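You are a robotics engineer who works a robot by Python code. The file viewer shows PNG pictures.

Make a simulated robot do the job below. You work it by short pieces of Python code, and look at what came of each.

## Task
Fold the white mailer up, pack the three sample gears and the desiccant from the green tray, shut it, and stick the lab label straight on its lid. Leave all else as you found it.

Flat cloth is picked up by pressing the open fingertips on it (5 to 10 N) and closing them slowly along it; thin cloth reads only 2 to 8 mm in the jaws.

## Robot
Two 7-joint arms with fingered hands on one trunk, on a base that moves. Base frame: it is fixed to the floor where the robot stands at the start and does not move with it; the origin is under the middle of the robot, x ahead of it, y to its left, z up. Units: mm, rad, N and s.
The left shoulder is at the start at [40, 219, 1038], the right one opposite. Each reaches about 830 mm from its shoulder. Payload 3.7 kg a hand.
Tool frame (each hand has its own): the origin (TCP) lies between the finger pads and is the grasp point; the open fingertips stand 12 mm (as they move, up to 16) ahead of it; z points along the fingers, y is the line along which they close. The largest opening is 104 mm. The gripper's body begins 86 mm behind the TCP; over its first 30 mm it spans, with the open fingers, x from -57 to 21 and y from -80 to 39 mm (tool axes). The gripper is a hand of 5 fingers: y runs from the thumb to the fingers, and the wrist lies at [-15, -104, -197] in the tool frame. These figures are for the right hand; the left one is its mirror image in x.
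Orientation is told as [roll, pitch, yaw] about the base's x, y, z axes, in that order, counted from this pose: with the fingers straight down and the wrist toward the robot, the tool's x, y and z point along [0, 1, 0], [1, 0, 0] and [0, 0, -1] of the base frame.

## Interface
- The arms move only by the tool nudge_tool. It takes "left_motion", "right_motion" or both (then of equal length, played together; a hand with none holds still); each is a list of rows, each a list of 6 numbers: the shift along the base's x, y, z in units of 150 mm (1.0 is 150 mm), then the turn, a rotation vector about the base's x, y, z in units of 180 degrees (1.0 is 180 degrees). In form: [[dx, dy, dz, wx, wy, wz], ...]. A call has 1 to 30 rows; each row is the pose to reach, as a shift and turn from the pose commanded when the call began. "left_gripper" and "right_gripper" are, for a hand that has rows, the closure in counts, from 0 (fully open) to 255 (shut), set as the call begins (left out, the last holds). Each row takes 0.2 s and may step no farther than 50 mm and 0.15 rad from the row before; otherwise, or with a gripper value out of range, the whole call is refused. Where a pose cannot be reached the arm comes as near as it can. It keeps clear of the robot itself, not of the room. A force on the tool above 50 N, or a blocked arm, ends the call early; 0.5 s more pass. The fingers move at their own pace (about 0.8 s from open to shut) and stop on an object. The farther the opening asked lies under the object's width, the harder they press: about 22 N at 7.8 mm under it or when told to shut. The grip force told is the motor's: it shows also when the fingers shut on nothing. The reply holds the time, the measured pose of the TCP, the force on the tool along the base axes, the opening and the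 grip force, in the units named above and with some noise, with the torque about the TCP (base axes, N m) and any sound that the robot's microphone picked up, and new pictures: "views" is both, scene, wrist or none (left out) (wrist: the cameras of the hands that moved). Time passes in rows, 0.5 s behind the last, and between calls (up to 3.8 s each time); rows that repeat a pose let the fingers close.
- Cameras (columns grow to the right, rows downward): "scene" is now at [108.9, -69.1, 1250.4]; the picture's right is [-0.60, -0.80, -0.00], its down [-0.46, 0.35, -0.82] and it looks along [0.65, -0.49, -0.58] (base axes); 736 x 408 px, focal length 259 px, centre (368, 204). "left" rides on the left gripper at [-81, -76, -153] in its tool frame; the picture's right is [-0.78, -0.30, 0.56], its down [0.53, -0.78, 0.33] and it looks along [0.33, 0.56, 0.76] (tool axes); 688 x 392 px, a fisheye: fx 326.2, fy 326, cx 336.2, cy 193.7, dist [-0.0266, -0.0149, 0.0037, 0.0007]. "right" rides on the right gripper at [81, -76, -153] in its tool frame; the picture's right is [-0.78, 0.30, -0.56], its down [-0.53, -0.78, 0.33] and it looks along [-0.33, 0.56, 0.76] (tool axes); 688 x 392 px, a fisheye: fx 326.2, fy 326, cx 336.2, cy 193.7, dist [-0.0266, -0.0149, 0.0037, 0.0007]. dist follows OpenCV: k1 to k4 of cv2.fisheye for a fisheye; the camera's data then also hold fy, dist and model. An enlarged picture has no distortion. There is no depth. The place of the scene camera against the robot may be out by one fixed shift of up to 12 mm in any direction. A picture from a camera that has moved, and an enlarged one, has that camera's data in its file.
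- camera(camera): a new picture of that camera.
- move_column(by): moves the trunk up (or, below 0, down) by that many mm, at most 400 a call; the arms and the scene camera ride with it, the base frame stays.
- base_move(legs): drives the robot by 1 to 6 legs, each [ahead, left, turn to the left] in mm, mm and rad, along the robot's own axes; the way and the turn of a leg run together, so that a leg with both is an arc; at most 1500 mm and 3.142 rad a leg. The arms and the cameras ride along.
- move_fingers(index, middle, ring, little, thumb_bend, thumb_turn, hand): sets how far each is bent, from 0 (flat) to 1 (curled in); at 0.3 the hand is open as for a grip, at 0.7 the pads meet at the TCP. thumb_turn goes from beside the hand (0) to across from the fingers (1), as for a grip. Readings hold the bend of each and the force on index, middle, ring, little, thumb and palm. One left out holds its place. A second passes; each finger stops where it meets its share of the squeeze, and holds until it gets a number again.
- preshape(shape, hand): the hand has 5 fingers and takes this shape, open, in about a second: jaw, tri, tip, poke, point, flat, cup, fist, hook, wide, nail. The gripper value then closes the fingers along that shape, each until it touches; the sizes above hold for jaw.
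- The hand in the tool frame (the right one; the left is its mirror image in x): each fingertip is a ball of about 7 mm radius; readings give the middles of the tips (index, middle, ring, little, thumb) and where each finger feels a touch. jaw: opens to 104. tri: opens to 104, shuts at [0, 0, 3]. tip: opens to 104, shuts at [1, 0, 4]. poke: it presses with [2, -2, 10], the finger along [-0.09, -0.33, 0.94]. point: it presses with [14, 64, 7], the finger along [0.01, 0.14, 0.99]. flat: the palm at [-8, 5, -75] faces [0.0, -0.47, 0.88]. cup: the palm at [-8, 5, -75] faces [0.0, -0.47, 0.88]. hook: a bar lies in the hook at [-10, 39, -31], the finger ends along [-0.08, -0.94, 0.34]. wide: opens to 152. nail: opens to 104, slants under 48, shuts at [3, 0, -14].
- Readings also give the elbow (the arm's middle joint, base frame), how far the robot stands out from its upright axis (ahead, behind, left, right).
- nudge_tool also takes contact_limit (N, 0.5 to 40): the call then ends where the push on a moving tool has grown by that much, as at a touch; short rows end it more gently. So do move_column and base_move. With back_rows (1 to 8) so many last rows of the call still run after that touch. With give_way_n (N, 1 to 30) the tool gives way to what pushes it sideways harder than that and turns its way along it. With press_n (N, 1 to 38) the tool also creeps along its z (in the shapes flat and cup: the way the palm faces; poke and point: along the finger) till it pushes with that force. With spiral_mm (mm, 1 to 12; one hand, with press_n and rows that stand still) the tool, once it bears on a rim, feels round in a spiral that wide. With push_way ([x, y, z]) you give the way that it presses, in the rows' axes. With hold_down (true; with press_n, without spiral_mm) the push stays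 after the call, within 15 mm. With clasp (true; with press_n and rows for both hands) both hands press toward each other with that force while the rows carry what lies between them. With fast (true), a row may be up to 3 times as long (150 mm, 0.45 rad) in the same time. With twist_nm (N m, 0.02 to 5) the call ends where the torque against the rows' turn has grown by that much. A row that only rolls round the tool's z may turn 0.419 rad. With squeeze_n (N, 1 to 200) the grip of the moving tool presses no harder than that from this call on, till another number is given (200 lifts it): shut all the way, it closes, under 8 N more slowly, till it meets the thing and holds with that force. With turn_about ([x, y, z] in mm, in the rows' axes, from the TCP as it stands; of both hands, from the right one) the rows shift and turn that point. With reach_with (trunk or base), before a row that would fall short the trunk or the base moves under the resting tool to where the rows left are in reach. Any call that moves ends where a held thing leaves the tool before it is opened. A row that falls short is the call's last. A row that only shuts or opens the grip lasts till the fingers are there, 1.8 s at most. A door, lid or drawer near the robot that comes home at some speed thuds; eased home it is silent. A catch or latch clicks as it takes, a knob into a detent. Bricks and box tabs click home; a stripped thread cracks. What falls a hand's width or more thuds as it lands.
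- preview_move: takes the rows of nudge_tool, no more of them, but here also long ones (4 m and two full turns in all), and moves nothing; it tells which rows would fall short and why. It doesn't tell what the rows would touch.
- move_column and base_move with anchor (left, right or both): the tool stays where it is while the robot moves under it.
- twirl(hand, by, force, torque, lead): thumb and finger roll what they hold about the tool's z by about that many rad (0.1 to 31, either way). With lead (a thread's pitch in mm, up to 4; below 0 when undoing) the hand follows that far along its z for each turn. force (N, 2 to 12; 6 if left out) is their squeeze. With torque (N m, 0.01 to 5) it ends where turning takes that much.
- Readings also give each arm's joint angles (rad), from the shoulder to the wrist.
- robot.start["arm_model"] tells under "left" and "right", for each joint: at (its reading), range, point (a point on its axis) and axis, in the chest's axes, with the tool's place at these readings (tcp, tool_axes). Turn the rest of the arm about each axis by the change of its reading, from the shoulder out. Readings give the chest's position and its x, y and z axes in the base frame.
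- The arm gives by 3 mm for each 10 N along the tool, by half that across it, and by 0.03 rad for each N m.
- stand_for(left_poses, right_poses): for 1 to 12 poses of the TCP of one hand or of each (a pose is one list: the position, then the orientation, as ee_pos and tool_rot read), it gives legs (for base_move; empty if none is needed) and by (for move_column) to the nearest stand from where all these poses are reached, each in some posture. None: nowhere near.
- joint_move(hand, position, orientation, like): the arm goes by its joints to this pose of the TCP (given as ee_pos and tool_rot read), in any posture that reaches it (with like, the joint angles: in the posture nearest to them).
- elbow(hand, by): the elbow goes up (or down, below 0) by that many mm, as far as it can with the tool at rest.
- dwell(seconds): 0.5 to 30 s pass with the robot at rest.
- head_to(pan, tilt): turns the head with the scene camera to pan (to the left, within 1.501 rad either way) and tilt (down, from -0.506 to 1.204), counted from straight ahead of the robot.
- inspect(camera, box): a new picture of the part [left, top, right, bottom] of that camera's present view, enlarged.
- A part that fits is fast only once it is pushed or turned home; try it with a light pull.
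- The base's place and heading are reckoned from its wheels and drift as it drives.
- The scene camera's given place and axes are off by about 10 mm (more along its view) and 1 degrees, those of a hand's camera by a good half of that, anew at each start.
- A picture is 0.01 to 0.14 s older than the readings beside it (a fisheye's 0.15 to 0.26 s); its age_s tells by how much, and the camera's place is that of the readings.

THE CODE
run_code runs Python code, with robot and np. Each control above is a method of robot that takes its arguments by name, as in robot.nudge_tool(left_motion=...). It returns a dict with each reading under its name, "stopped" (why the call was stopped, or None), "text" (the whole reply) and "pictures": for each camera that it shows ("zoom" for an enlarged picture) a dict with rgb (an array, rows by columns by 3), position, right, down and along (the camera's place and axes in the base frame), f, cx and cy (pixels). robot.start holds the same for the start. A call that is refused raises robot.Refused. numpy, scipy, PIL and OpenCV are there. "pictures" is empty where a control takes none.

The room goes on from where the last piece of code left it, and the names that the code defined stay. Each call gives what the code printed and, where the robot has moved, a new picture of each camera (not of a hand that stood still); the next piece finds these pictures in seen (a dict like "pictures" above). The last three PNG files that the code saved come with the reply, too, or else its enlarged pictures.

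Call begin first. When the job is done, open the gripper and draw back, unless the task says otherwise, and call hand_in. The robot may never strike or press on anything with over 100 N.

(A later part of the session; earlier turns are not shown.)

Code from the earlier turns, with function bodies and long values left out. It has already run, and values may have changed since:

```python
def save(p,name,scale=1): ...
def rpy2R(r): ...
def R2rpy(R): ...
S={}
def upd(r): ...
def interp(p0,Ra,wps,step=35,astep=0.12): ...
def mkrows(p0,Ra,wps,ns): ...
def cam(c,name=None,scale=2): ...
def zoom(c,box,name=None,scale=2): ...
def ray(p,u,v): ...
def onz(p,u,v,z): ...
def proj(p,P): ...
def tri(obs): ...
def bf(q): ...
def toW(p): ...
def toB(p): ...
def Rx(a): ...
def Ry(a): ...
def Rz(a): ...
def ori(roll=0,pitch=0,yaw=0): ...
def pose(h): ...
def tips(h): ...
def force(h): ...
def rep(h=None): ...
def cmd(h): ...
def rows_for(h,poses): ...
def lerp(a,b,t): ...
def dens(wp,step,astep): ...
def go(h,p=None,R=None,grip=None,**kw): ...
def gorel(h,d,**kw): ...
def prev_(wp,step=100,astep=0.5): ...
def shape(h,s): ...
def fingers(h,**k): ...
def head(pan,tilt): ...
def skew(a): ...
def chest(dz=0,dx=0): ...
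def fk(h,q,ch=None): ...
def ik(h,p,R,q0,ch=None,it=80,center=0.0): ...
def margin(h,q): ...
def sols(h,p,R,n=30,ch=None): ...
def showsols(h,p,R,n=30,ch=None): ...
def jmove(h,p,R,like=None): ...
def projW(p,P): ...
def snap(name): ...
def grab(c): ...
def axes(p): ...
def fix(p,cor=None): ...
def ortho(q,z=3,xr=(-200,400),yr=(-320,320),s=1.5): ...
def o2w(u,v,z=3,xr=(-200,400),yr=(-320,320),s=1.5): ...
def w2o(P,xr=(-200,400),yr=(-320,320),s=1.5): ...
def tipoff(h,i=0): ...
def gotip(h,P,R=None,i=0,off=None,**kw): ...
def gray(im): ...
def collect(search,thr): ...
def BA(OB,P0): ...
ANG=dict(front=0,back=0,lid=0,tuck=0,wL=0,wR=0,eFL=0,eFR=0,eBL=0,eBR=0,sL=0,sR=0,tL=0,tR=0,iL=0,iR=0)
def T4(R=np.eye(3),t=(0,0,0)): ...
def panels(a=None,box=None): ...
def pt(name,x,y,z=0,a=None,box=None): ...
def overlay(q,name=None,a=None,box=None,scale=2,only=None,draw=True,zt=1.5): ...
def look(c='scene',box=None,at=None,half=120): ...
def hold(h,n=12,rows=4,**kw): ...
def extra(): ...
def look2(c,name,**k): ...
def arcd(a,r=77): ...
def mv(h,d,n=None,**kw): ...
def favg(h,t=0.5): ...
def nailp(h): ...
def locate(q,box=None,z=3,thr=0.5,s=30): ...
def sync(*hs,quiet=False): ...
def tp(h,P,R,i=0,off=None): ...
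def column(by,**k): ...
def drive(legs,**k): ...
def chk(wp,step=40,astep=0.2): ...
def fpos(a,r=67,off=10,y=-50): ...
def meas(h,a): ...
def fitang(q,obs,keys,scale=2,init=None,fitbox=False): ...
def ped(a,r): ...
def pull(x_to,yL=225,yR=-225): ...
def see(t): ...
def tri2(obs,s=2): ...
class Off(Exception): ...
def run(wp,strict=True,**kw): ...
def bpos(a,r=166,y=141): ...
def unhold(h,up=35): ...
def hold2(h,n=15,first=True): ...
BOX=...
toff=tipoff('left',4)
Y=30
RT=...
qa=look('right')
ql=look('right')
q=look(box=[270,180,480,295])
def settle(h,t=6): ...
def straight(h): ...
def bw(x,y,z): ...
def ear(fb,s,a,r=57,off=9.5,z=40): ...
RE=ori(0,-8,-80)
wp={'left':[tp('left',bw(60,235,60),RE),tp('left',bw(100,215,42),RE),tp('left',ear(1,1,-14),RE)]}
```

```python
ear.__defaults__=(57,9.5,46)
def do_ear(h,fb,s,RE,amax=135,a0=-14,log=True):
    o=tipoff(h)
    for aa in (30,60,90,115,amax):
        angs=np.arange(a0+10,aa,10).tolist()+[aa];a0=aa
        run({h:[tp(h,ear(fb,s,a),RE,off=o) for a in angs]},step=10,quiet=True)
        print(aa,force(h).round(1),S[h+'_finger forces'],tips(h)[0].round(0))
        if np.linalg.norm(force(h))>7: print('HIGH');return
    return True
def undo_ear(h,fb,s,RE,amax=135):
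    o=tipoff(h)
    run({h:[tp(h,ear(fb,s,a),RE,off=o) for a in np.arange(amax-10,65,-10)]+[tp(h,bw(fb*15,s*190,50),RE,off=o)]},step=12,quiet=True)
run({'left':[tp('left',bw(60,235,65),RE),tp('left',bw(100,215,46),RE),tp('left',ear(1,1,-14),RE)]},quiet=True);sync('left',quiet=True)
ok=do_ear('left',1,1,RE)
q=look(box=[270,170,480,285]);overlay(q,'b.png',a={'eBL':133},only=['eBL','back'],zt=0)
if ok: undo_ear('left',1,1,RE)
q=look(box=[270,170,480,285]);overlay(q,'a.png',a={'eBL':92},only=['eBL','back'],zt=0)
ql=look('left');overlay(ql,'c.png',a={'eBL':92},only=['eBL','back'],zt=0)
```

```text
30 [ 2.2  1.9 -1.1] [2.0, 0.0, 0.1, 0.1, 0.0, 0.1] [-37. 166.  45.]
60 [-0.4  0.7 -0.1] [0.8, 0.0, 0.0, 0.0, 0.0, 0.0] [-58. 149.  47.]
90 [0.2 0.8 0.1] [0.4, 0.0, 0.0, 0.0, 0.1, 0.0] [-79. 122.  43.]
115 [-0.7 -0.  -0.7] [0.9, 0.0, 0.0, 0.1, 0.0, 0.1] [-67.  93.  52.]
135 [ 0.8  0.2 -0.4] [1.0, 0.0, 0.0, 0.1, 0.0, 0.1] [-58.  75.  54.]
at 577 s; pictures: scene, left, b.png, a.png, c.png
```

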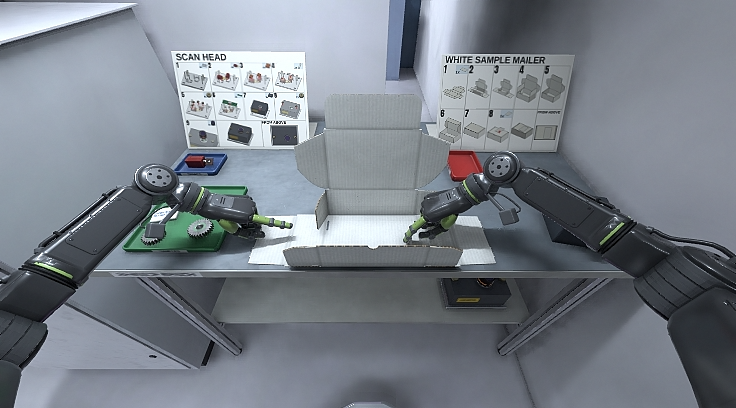

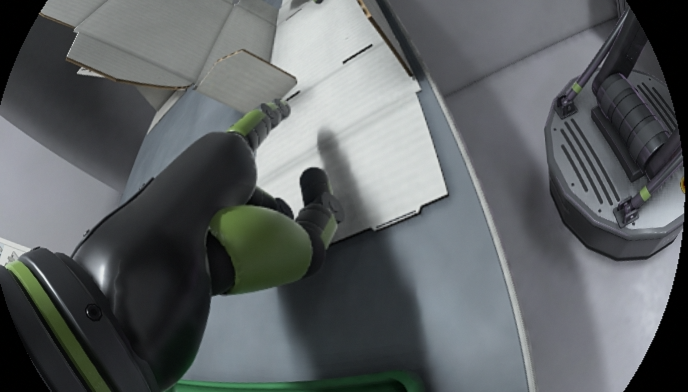

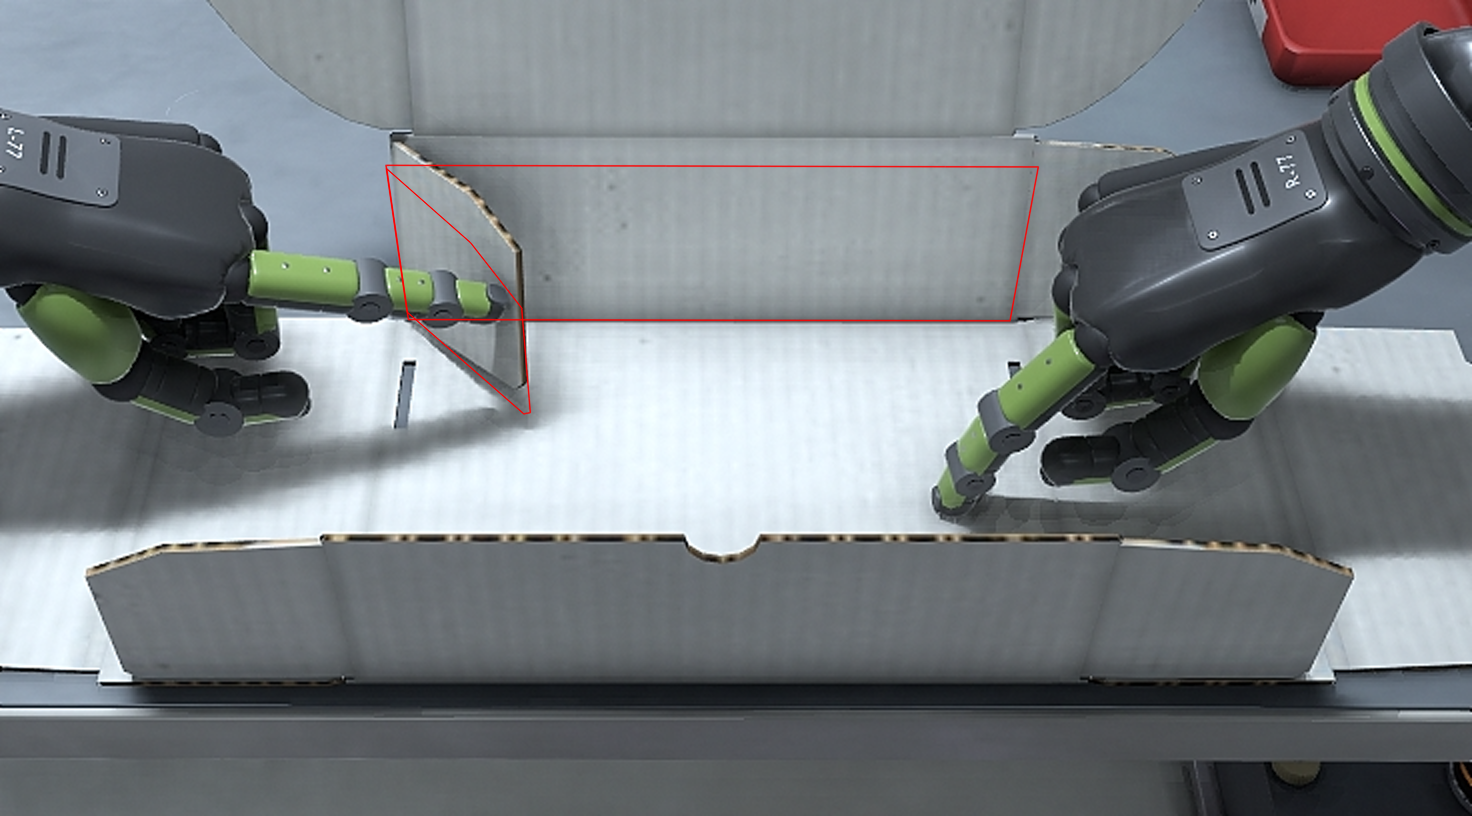

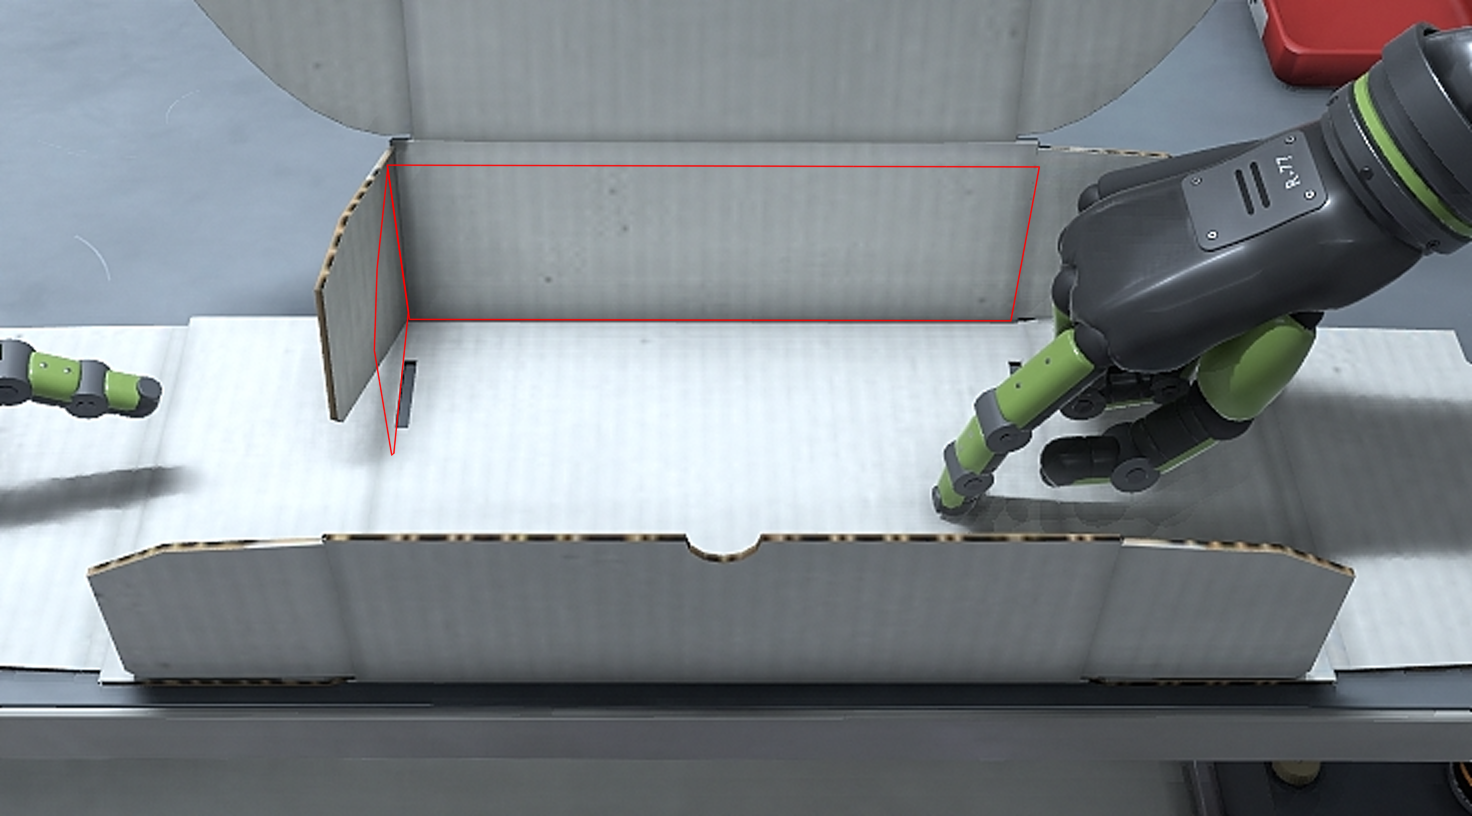

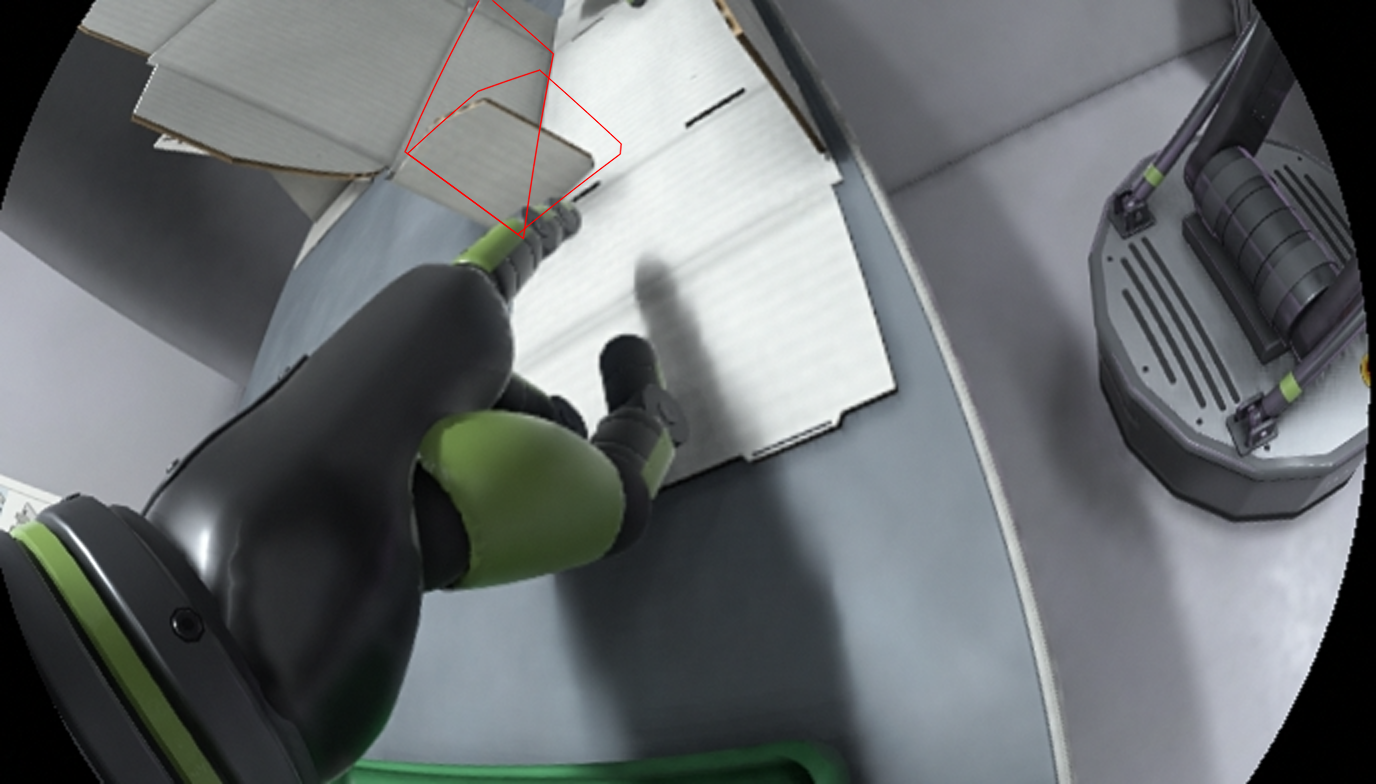

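```python
x=fitang(q,[('back',77.5,114,391,140),('back',77.5,-114,1038,139),('eBL',61,73,318,290),('eBL',8,73,332,416)],['back','eBL'],init=[78,72]);ANG.update(back=x[0],eBL=x[1])
def earp(name,a,hgt=17,r=57,off=9.5):
    s=1 if name[2]=='L' else -1;fb=1 if name[1]=='B' else -1
    return pt(name,fb*hgt,s*r,-off,{name:a})
lo=tipoff('left')
def Rear(a): return ori(0,12,-80+40*np.clip((a-85)/60,0,1))
wp={'left':[tp('left',earp('eBL',a),Rear(a),off=lo) for a in(55,70,85,100,115,130,145,155,163)]};chk(wp)
print([earp('eBL',a).round(0) for a in(55,100,163)])
run({'left':wp['left'][:1]},quiet=True);sync('left',quiet=True)
for seg in(wp['left'][1:5],wp['left'][5:7],wp['left'][7:]):
    run({'left':seg},step=8,quiet=True);print(force('left').round(1),S['left_finger forces'],tips('left')[0].round(0))
q=look(box=[270,170,480,285]);overlay(q,'b.png',a={'eBL':161},only=['eBL','back'],zt=0)
run({'left':wp['left'][-2:0:-1]+[tp('left',bw(10,190,55),ori(0,5,-80),off=lo)]},step=12,quiet=True)
q=look(box=[270,170,480,285]);overlay(q,'a.png',a={'eBL':90},only=['eBL','back'],zt=0)
```

```text
{'back': np.float64(76.7), 'eBL': np.float64(76.9)} [] res 2.9
left min margin,joint,row (np.float64(0.62), 6, 1, 10) err 0.0 elbow|y| 452 q [ 1.2   0.74 -1.33  1.77  1.15 -1.2   0.34]
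[array([-56., 152.,  28.]), array([-72., 111.,  31.]), array([-41.,  60.,  24.])]
[-0.1  0.2 -0.9] [0.5, 0.1, 0.0, 0.0, 0.0, 0.0] [-72.  96.  30.]
[-3.2  5.   2.5] [5.1, 0.0, 0.0, 0.0, 0.0, 0.0] [-59.  72.  28.]
[-4.1  6.9  2.4] [7.5, 0.0, 0.0, 0.1, 0.0, 0.0] [-47.  68.  19.]
at 591 s; pictures: scene, left, b.png, a.png
```

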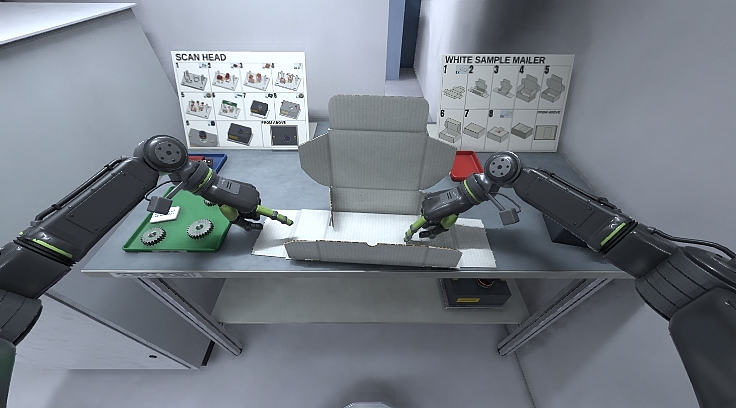

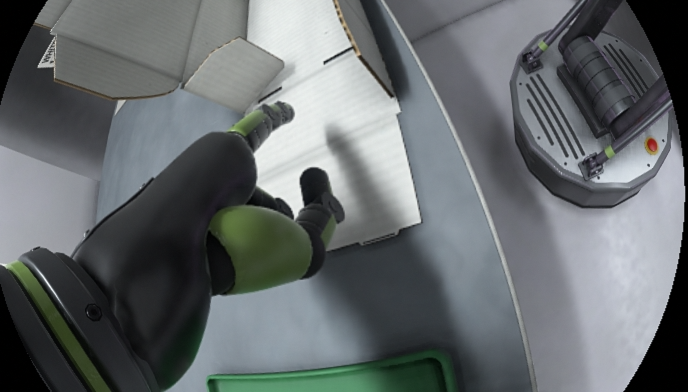

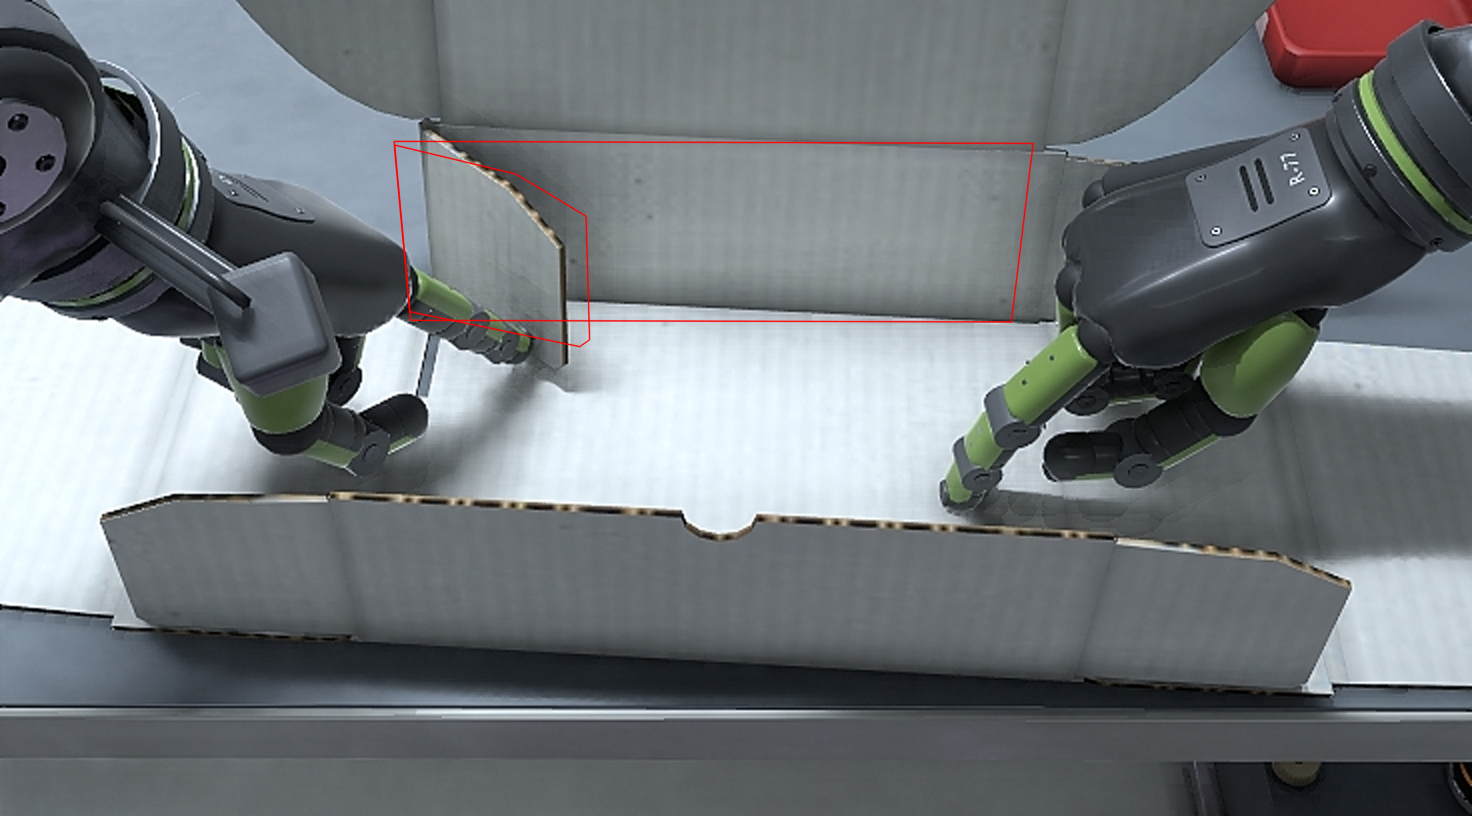

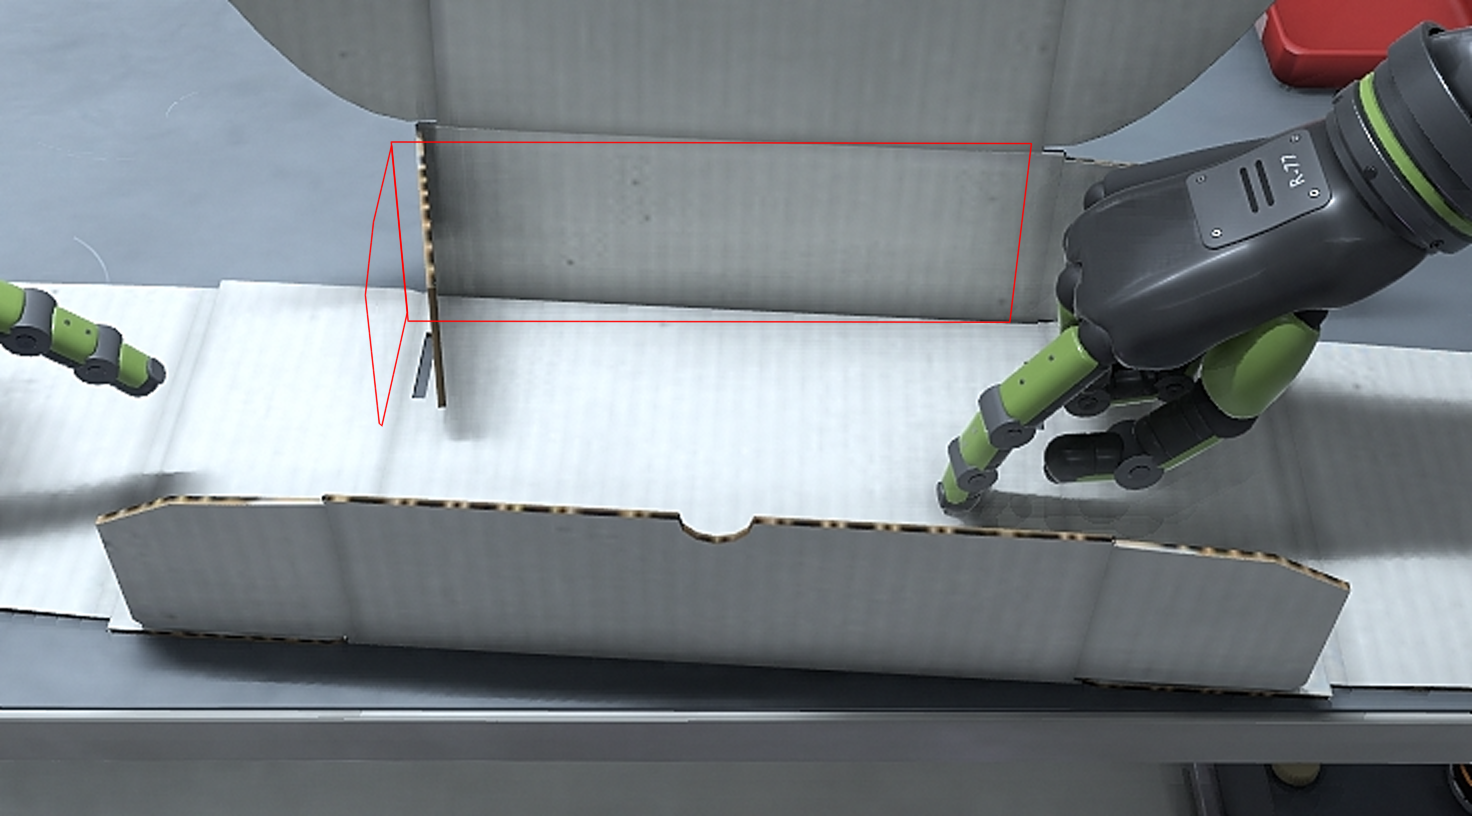

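```python
def fitall(q,obs,keys,scale=2,init=None,setit=True):
    global BOX
    x=fitang(q,obs,keys,scale,init,fitbox=True)
    if setit:
        ANG.update(dict(zip(keys,[float(v) for v in x])));BOX=[float(v) for v in x[len(keys):]]
    return x
fitall(q,[('front',-77.5,116,324,497),('front',-77.5,-116,1115,541),('sL',-77.5,80,109,629),('sR',-77.5,-80,1330,696),('sL',77.5,80,221,281),('back',77.5,116,417,124),('back',77.5,-116,1067,152),('eBL',61,73,432,288),('eBL',8,73,442,404),('base',56,111.8,429,333),('base',24.5,111.8,418,397)],['front','back','eBL'])
overlay(q,'a.png',zt=0)
```

```text
{'front': np.float64(89.3), 'back': np.float64(81.4), 'eBL': np.float64(102.0)} [-89.9  -6.2  -3.9] res 1.8
at 591 s; pictures: a.png
```

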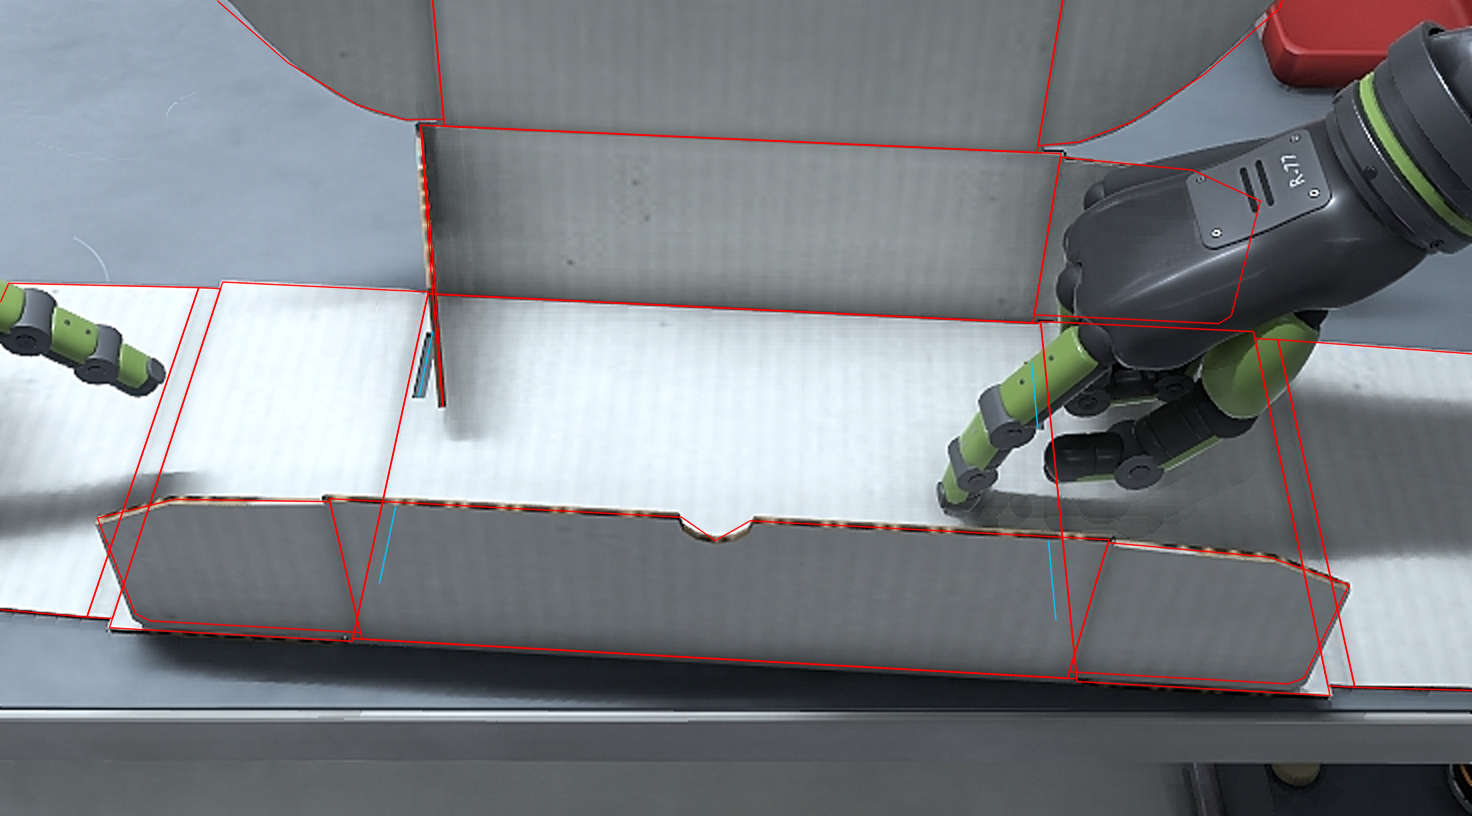

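```python
def fold_ear(h,name,Rf,amax=131,hgt=20,start=-12,pre=None,rmin=57):
    o=tipoff(h);s=1 if name[2]=='L' else -1
    P=lambda a: tp(h,earp(name,a,hgt,r=59 if a<20 else rmin),Rf(a),off=o)
    wp=[tp(h,q_,Rf(start),off=o) for q_ in (pre or [])]+[P(start)]
    chk({h:wp+[P(a) for a in(30,60,90,amax)]})
    run({h:wp},quiet=True);sync(h,quiet=True)
    a0=start;last=a0
    for aa in (40,80,110,amax):
        angs=np.arange(a0+10,aa,10).tolist()+[aa];a0=aa
        run({h:[P(a) for a in angs]},step=10,quiet=True,contact_limit=3.5 if aa>100 else 6)
        print(aa,force(h).round(1),S[h+'_finger forces'],tips(h)[0].round(0),S['stopped'])
        if S['stopped']: break
    qq=look(box=[270,170,480,285])
    if S['stopped'] and aa<100: return qq
    run({h:[P(a) for a in np.arange(min(aa,amax)-12,65,-12)]+[tp(h,bw((1 if name[1]=='B' else -1)*12,s*190,55),Rf(60),off=o)]},step=12,quiet=True)
    return qq
qa=fold_ear('left','eFL',lambda a:ori(0,12,-90+BOX[2]),pre=[bw(-20,225,60),bw(-95,215,45)])
overlay(qa,'b.png',a={'eFL':128},only=['eFL','front'],zt=0)
q=look(box=[270,170,480,285]);overlay(q,'a.png',a={'eFL':90},only=['eFL','front','eBL','back'],zt=0)
```

```text
left min margin,joint,row (np.float64(0.48), 6, 1, 12) err 0.0 elbow|y| 498 q [ 1.22  0.71 -1.29  1.44  1.66 -1.33 -0.97]
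40 [-0.5  0.4  0.6] [1.3, 0.0, 0.0, 0.0, 0.0, 0.0] [-126.  161.   23.] None
80 [-0.9  1.2  0.2] [0.6, 0.1, 0.0, 0.0, 0.0, 0.1] [-98. 129.  21.] None
110 [ 1.  -0.2  0.3] [0.8, 0.0, 0.1, 0.1, 0.1, 0.0] [-108.   97.   23.] None
131 [-0.1  0.3 -1.1] [0.8, 0.0, 0.0, 0.1, 0.1, 0.0] [-107.   78.   21.] None
at 606 s; pictures: scene, right, left, b.png, a.png
```

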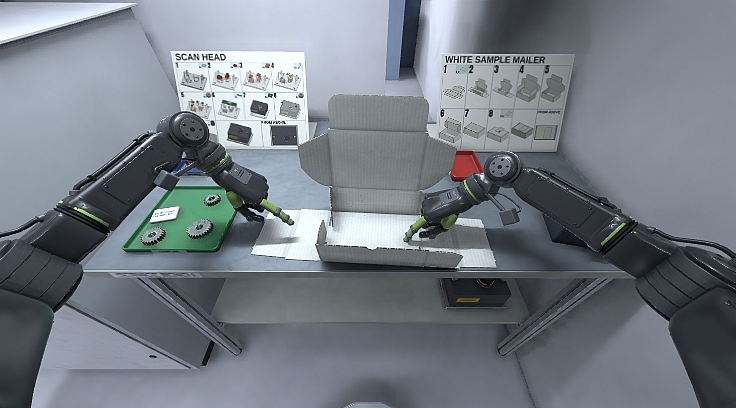

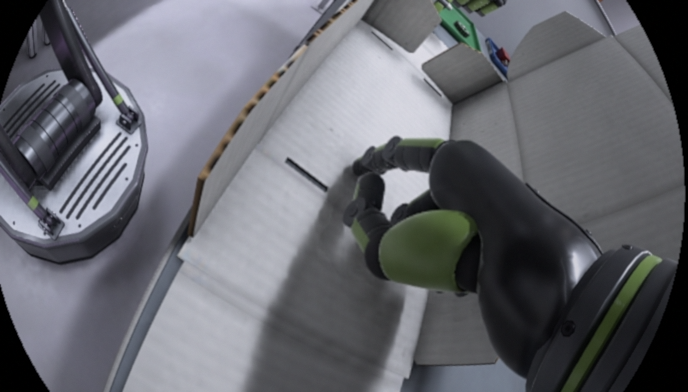

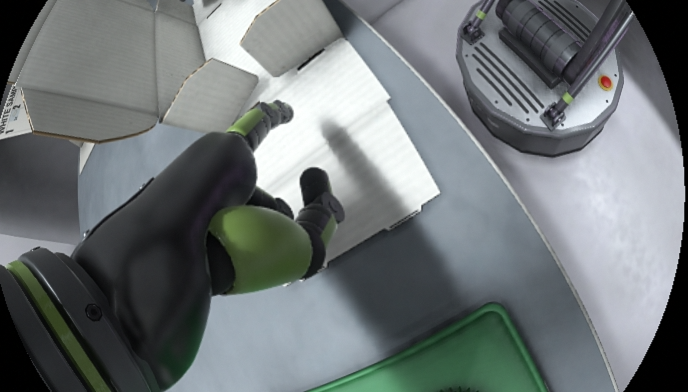

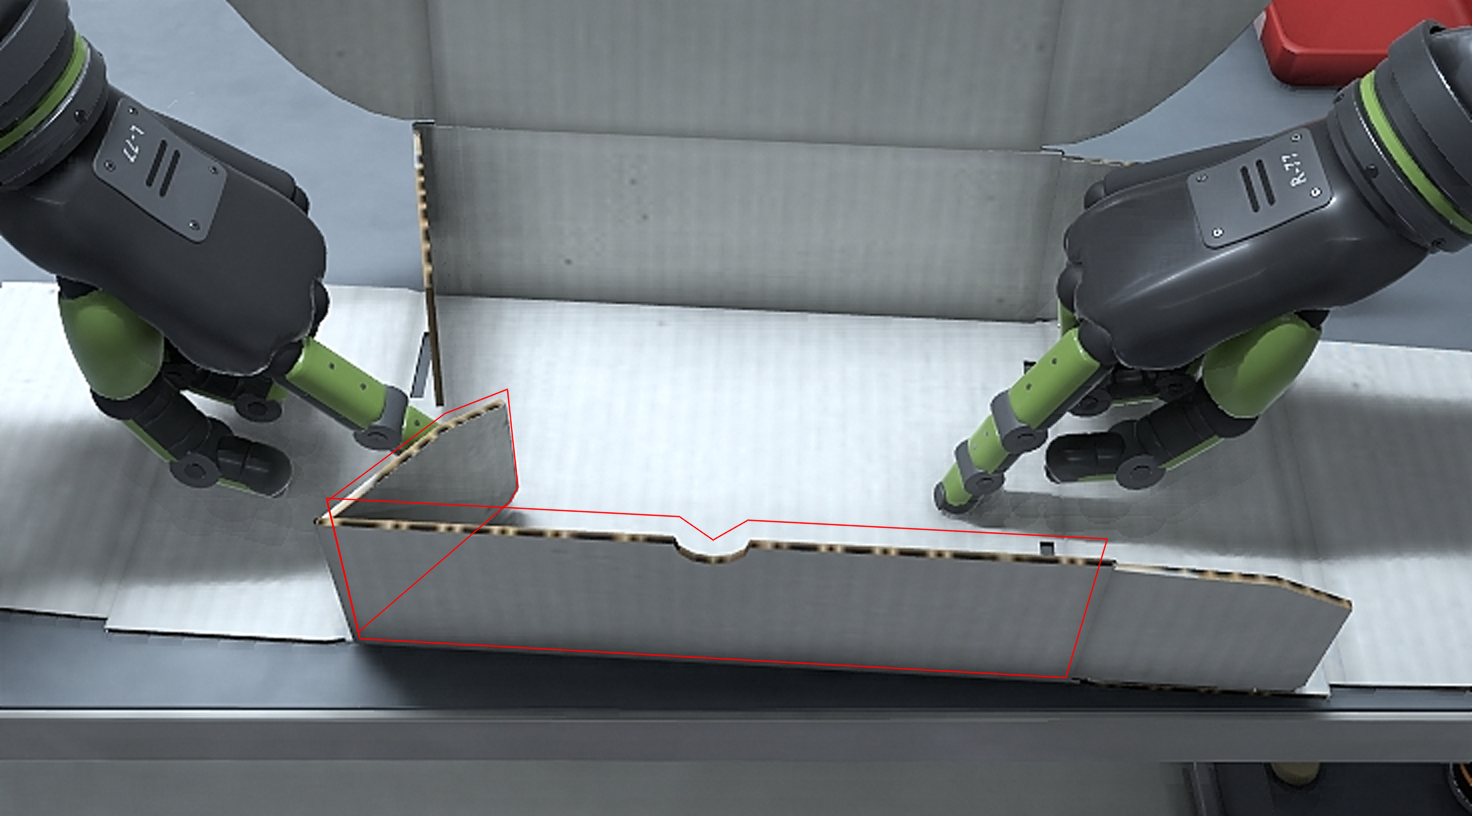

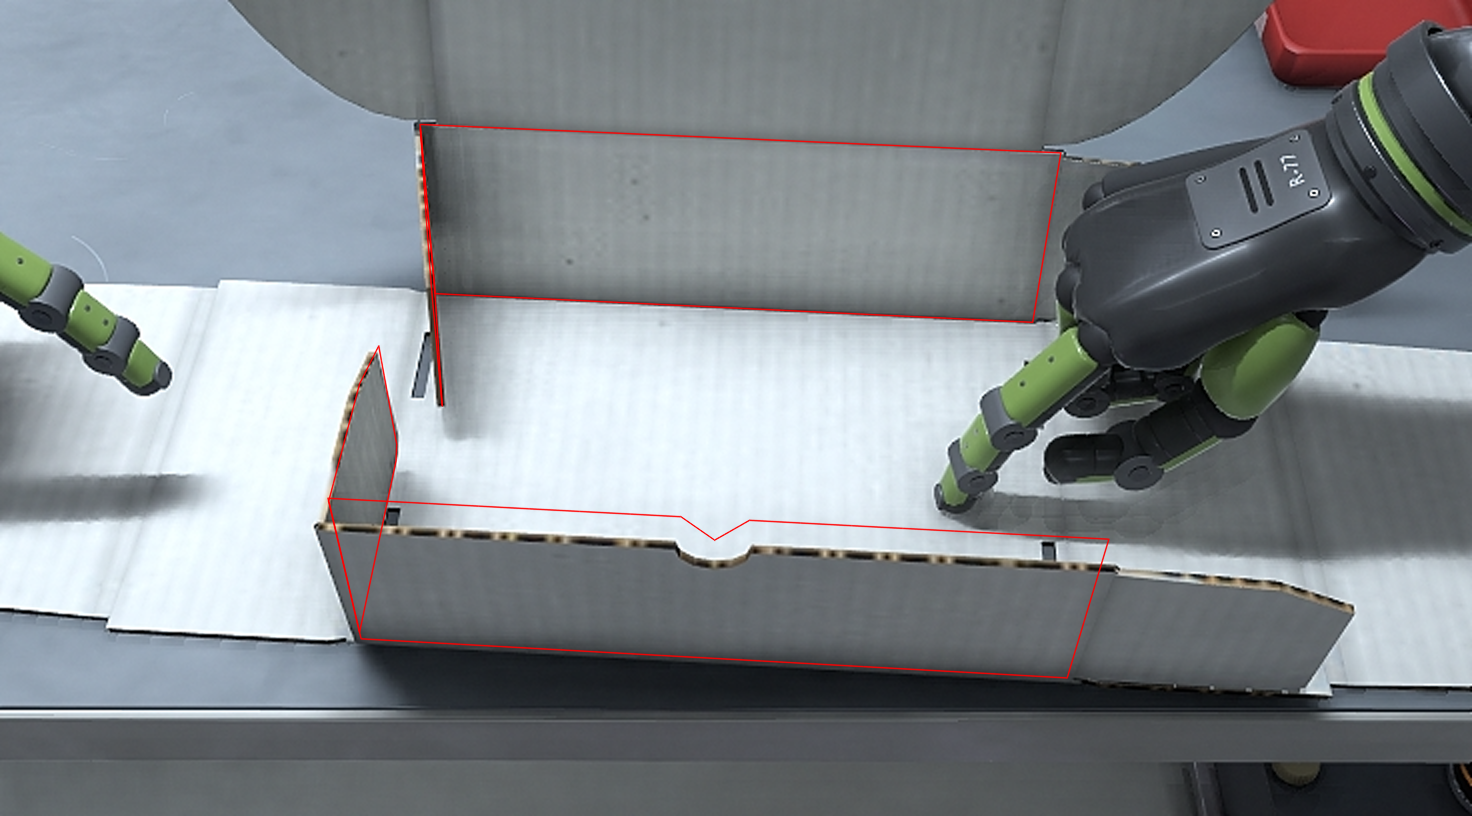

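```python
x=fitang(q,[('front',-77.5,116,317,525),('front',-77.5,-116,1118,569),('eFL',-61,73,372,354)],['front','eFL'],init=[82,90]);ANG.update(front=x[0],eFL=x[1])
unhold('right',40)
go('right',[-100,-330,100],ori(0,0,80),quiet=True)
go('left',[-110,260,130],ori(0,0,-80),quiet=True);shape('left','point');settle('left')
RL=ori(0,5,-82+BOX[2])
run({'left':[tp('left',bw(-8,60,125),RL),tp('left',bw(-8,-18,100),RL),tp('left',bw(-8,-18,30),RL)]},quiet=True);sync('left',quiet=True)
gotip('left',bw(-8,-18,11),RL,step=6,contact_limit=5);hold2('left',15)
straight('right')
q=look(box=[270,170,480,285]);overlay(q,'a.png',zt=0)
```

```text
{'front': np.float64(82.2), 'eFL': np.float64(90.5)} [] res 3.3
!! off right 11.8 0.045
R p [ -95.3 -153.4   34.1] rpy [ 0.2 -0.1 90. ] F [ 0.2 -0.2  0.5] idx [-109.2  -91.6   34.1] thb [-113.2 -122.6   61.6] w 96.0 ff [0.0, 0.0, 0.0, 0.0, 0.0, 0.0] elb [-329. -413.  220.]
point [0.29, 1.0, 1.0, 1.0, 0.98, 0.87] [[-14.2, 62.3, 0.4], [8.9, -7.2, -57.2], [24.9, -9.9, -62.1], [37.3, -10.0, -65.8], [-17.1, 30.0, -26.8]]
left [[-13.3, 62.9, 0.9], [8.9, -7.2, -57.2], [24.9, -9.9, -62.1], [37.3, -10.0, -65.8], [-17.1, 30.0, -26.8]]
L p [-91.5  39.3  16.2] rpy [ -0.1   4.9 -85.6] F [-0.4 -0.5 -1. ] idx [-100.   -24.1    9.9] thb [-106.     5.9   40.3] w 0.0 ff [0.1, 0.0, 0.0, 0.0, 0.1, 0.0] elb [-286.  341.  183.]
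L p [-91.5  37.1  12.5] rpy [ -0.2   2.8 -85.6] F [-0.3  5.9 15.3] idx [-99.9 -26.5   8.6] thb [-106.1    4.6   37.8] w 0.0 ff [15.1, 0.1, 0.1, 0.0, 0.0, 0.0] elb [-288.  339.  182.]
  >> left_touch: [[-14.5, 67.8, 4.6], -, -, -, -]
L p [-92.2  40.6  11.4] rpy [ -0.1   2.8 -85.7] F [-0.8  2.4 14.6] idx [-101.5  -23.7    8.1] thb [-106.9    8.1   36.7] w 0.0 ff [13.9, 0.1, 0.0, 0.0, 0.1, 0.0] elb [-291.  342.  179.]
  >> left_touch: [[-15.2, 68.3, 4.8], -, -, -, -]
L p [-90.9  39.2  10.6] rpy [  0.    2.6 -85.6] F [ 0.1  0.1 15.5] idx [-100.2  -24.8    7.3] thb [-105.5    6.8   36. ] w 0.0 ff [15.3, 0.0, 0.0, 0.0, 0.1, 0.0] elb [-295.  339.  182.]
  >> left_touch: [[-14.6, 68.5, 5.4], -, -, -, -]
right [[12.9, 97.2, -25.7], [-9.2, -7.9, -57.0], [-25.3, -10.0, -62.7], [-37.4, -10.3, -67.0], [18.0, 30.8, -27.4]]
at 632 s; pictures: scene, right, left, a.png
```

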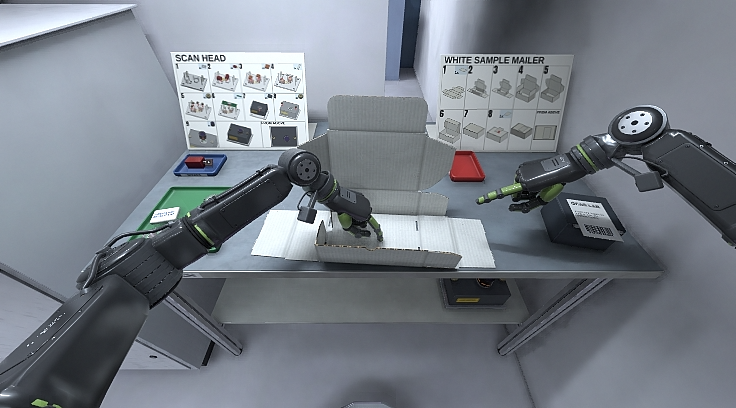

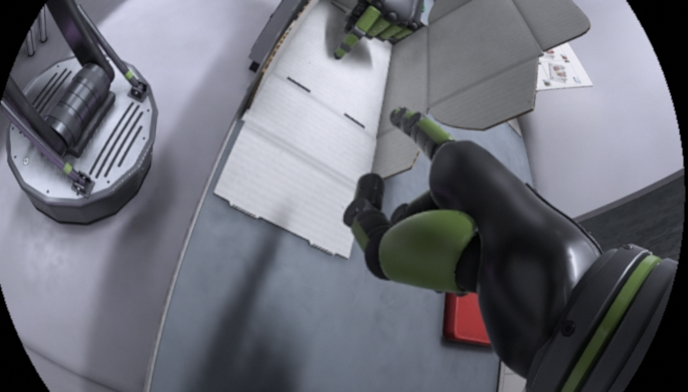

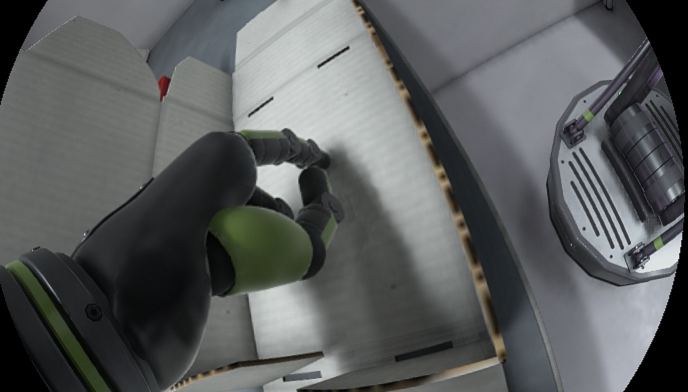

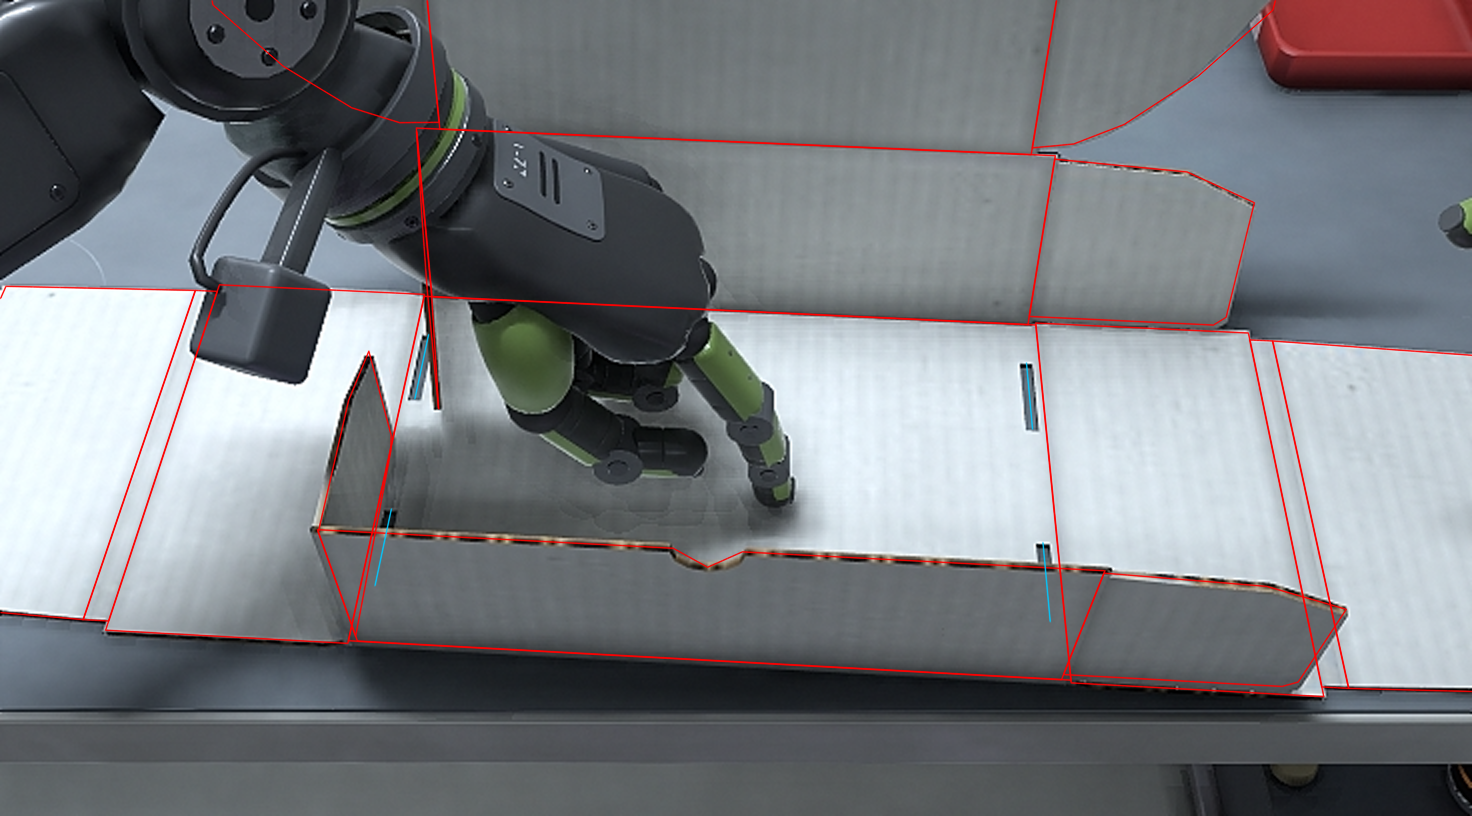

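```python
qa=fold_ear('right','eBR',lambda a:ori(0,12,80+BOX[2]-25*np.clip((a-80)/45,0,1)),pre=[bw(50,-240,70),bw(100,-220,45)],amax=132)
overlay(qa,'b.png',a={'eBR':128},only=['eBR','back'],zt=0)
if not S['stopped']:
    qb=fold_ear('right','eFR',lambda a:ori(0,12,90+BOX[2]),pre=[bw(-20,-225,60),bw(-100,-215,45)],amax=132)
    overlay(qb,'c.png',a={'eFR':128},only=['eFR','front'],zt=0)
q=look(box=[270,170,480,285]);overlay(q,'a.png',a={'eFR':90,'eBR':90},zt=0)
```

```text
right min margin,joint,row (np.float64(0.55), 6, 0, 12) err 0.0 elbow|y| 467 q [ 1.16  0.83 -1.26  1.74  1.32 -1.18 -0.05]
40 [ 1.  -0.5  0. ] [0.9, 0.1, 0.0, 0.1, 0.1, 0.0] [ -51. -175.   27.] None
80 [ 0.7 -1.3 -0.3] [1.0, 0.0, 0.0, 0.1, 0.1, 0.0] [ -70. -143.   31.] None
110 [-0.9 -0.4  0. ] [0.9, 0.0, 0.0, 0.0, 0.0, 0.1] [ -76. -108.   33.] None
132 [ 0.2 -1.4  0.6] [0.7, 0.0, 0.0, 0.0, 0.0, 0.0] [-68. -88.  29.] None
right min margin,joint,row (np.float64(0.57), 6, 0, 12) err 0.0 elbow|y| 508 q [ 1.19  0.79 -1.27  1.58  1.62 -1.29 -0.81]
40 [-1.6 -1.3 -0.1] [1.3, 0.0, 0.1, 0.0, 0.0, 0.0] [-152. -166.   27.] None
80 [-0.3  0.1  0.1] [0.9, 0.0, 0.0, 0.0, 0.0, 0.0] [-122. -148.   25.] None
110 [ 1.4 -1.1 -1.2] [1.0, 0.0, 0.0, 0.0, 0.1, 0.1] [-120. -108.   31.] None
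132 [ 0.9 -1.7 -0.7] [0.8, 0.1, 0.1, 0.1, 0.0, 0.0] [-124.  -83.   33.] None
at 667 s; pictures: scene, right, left, b.png, c.png, a.png
```

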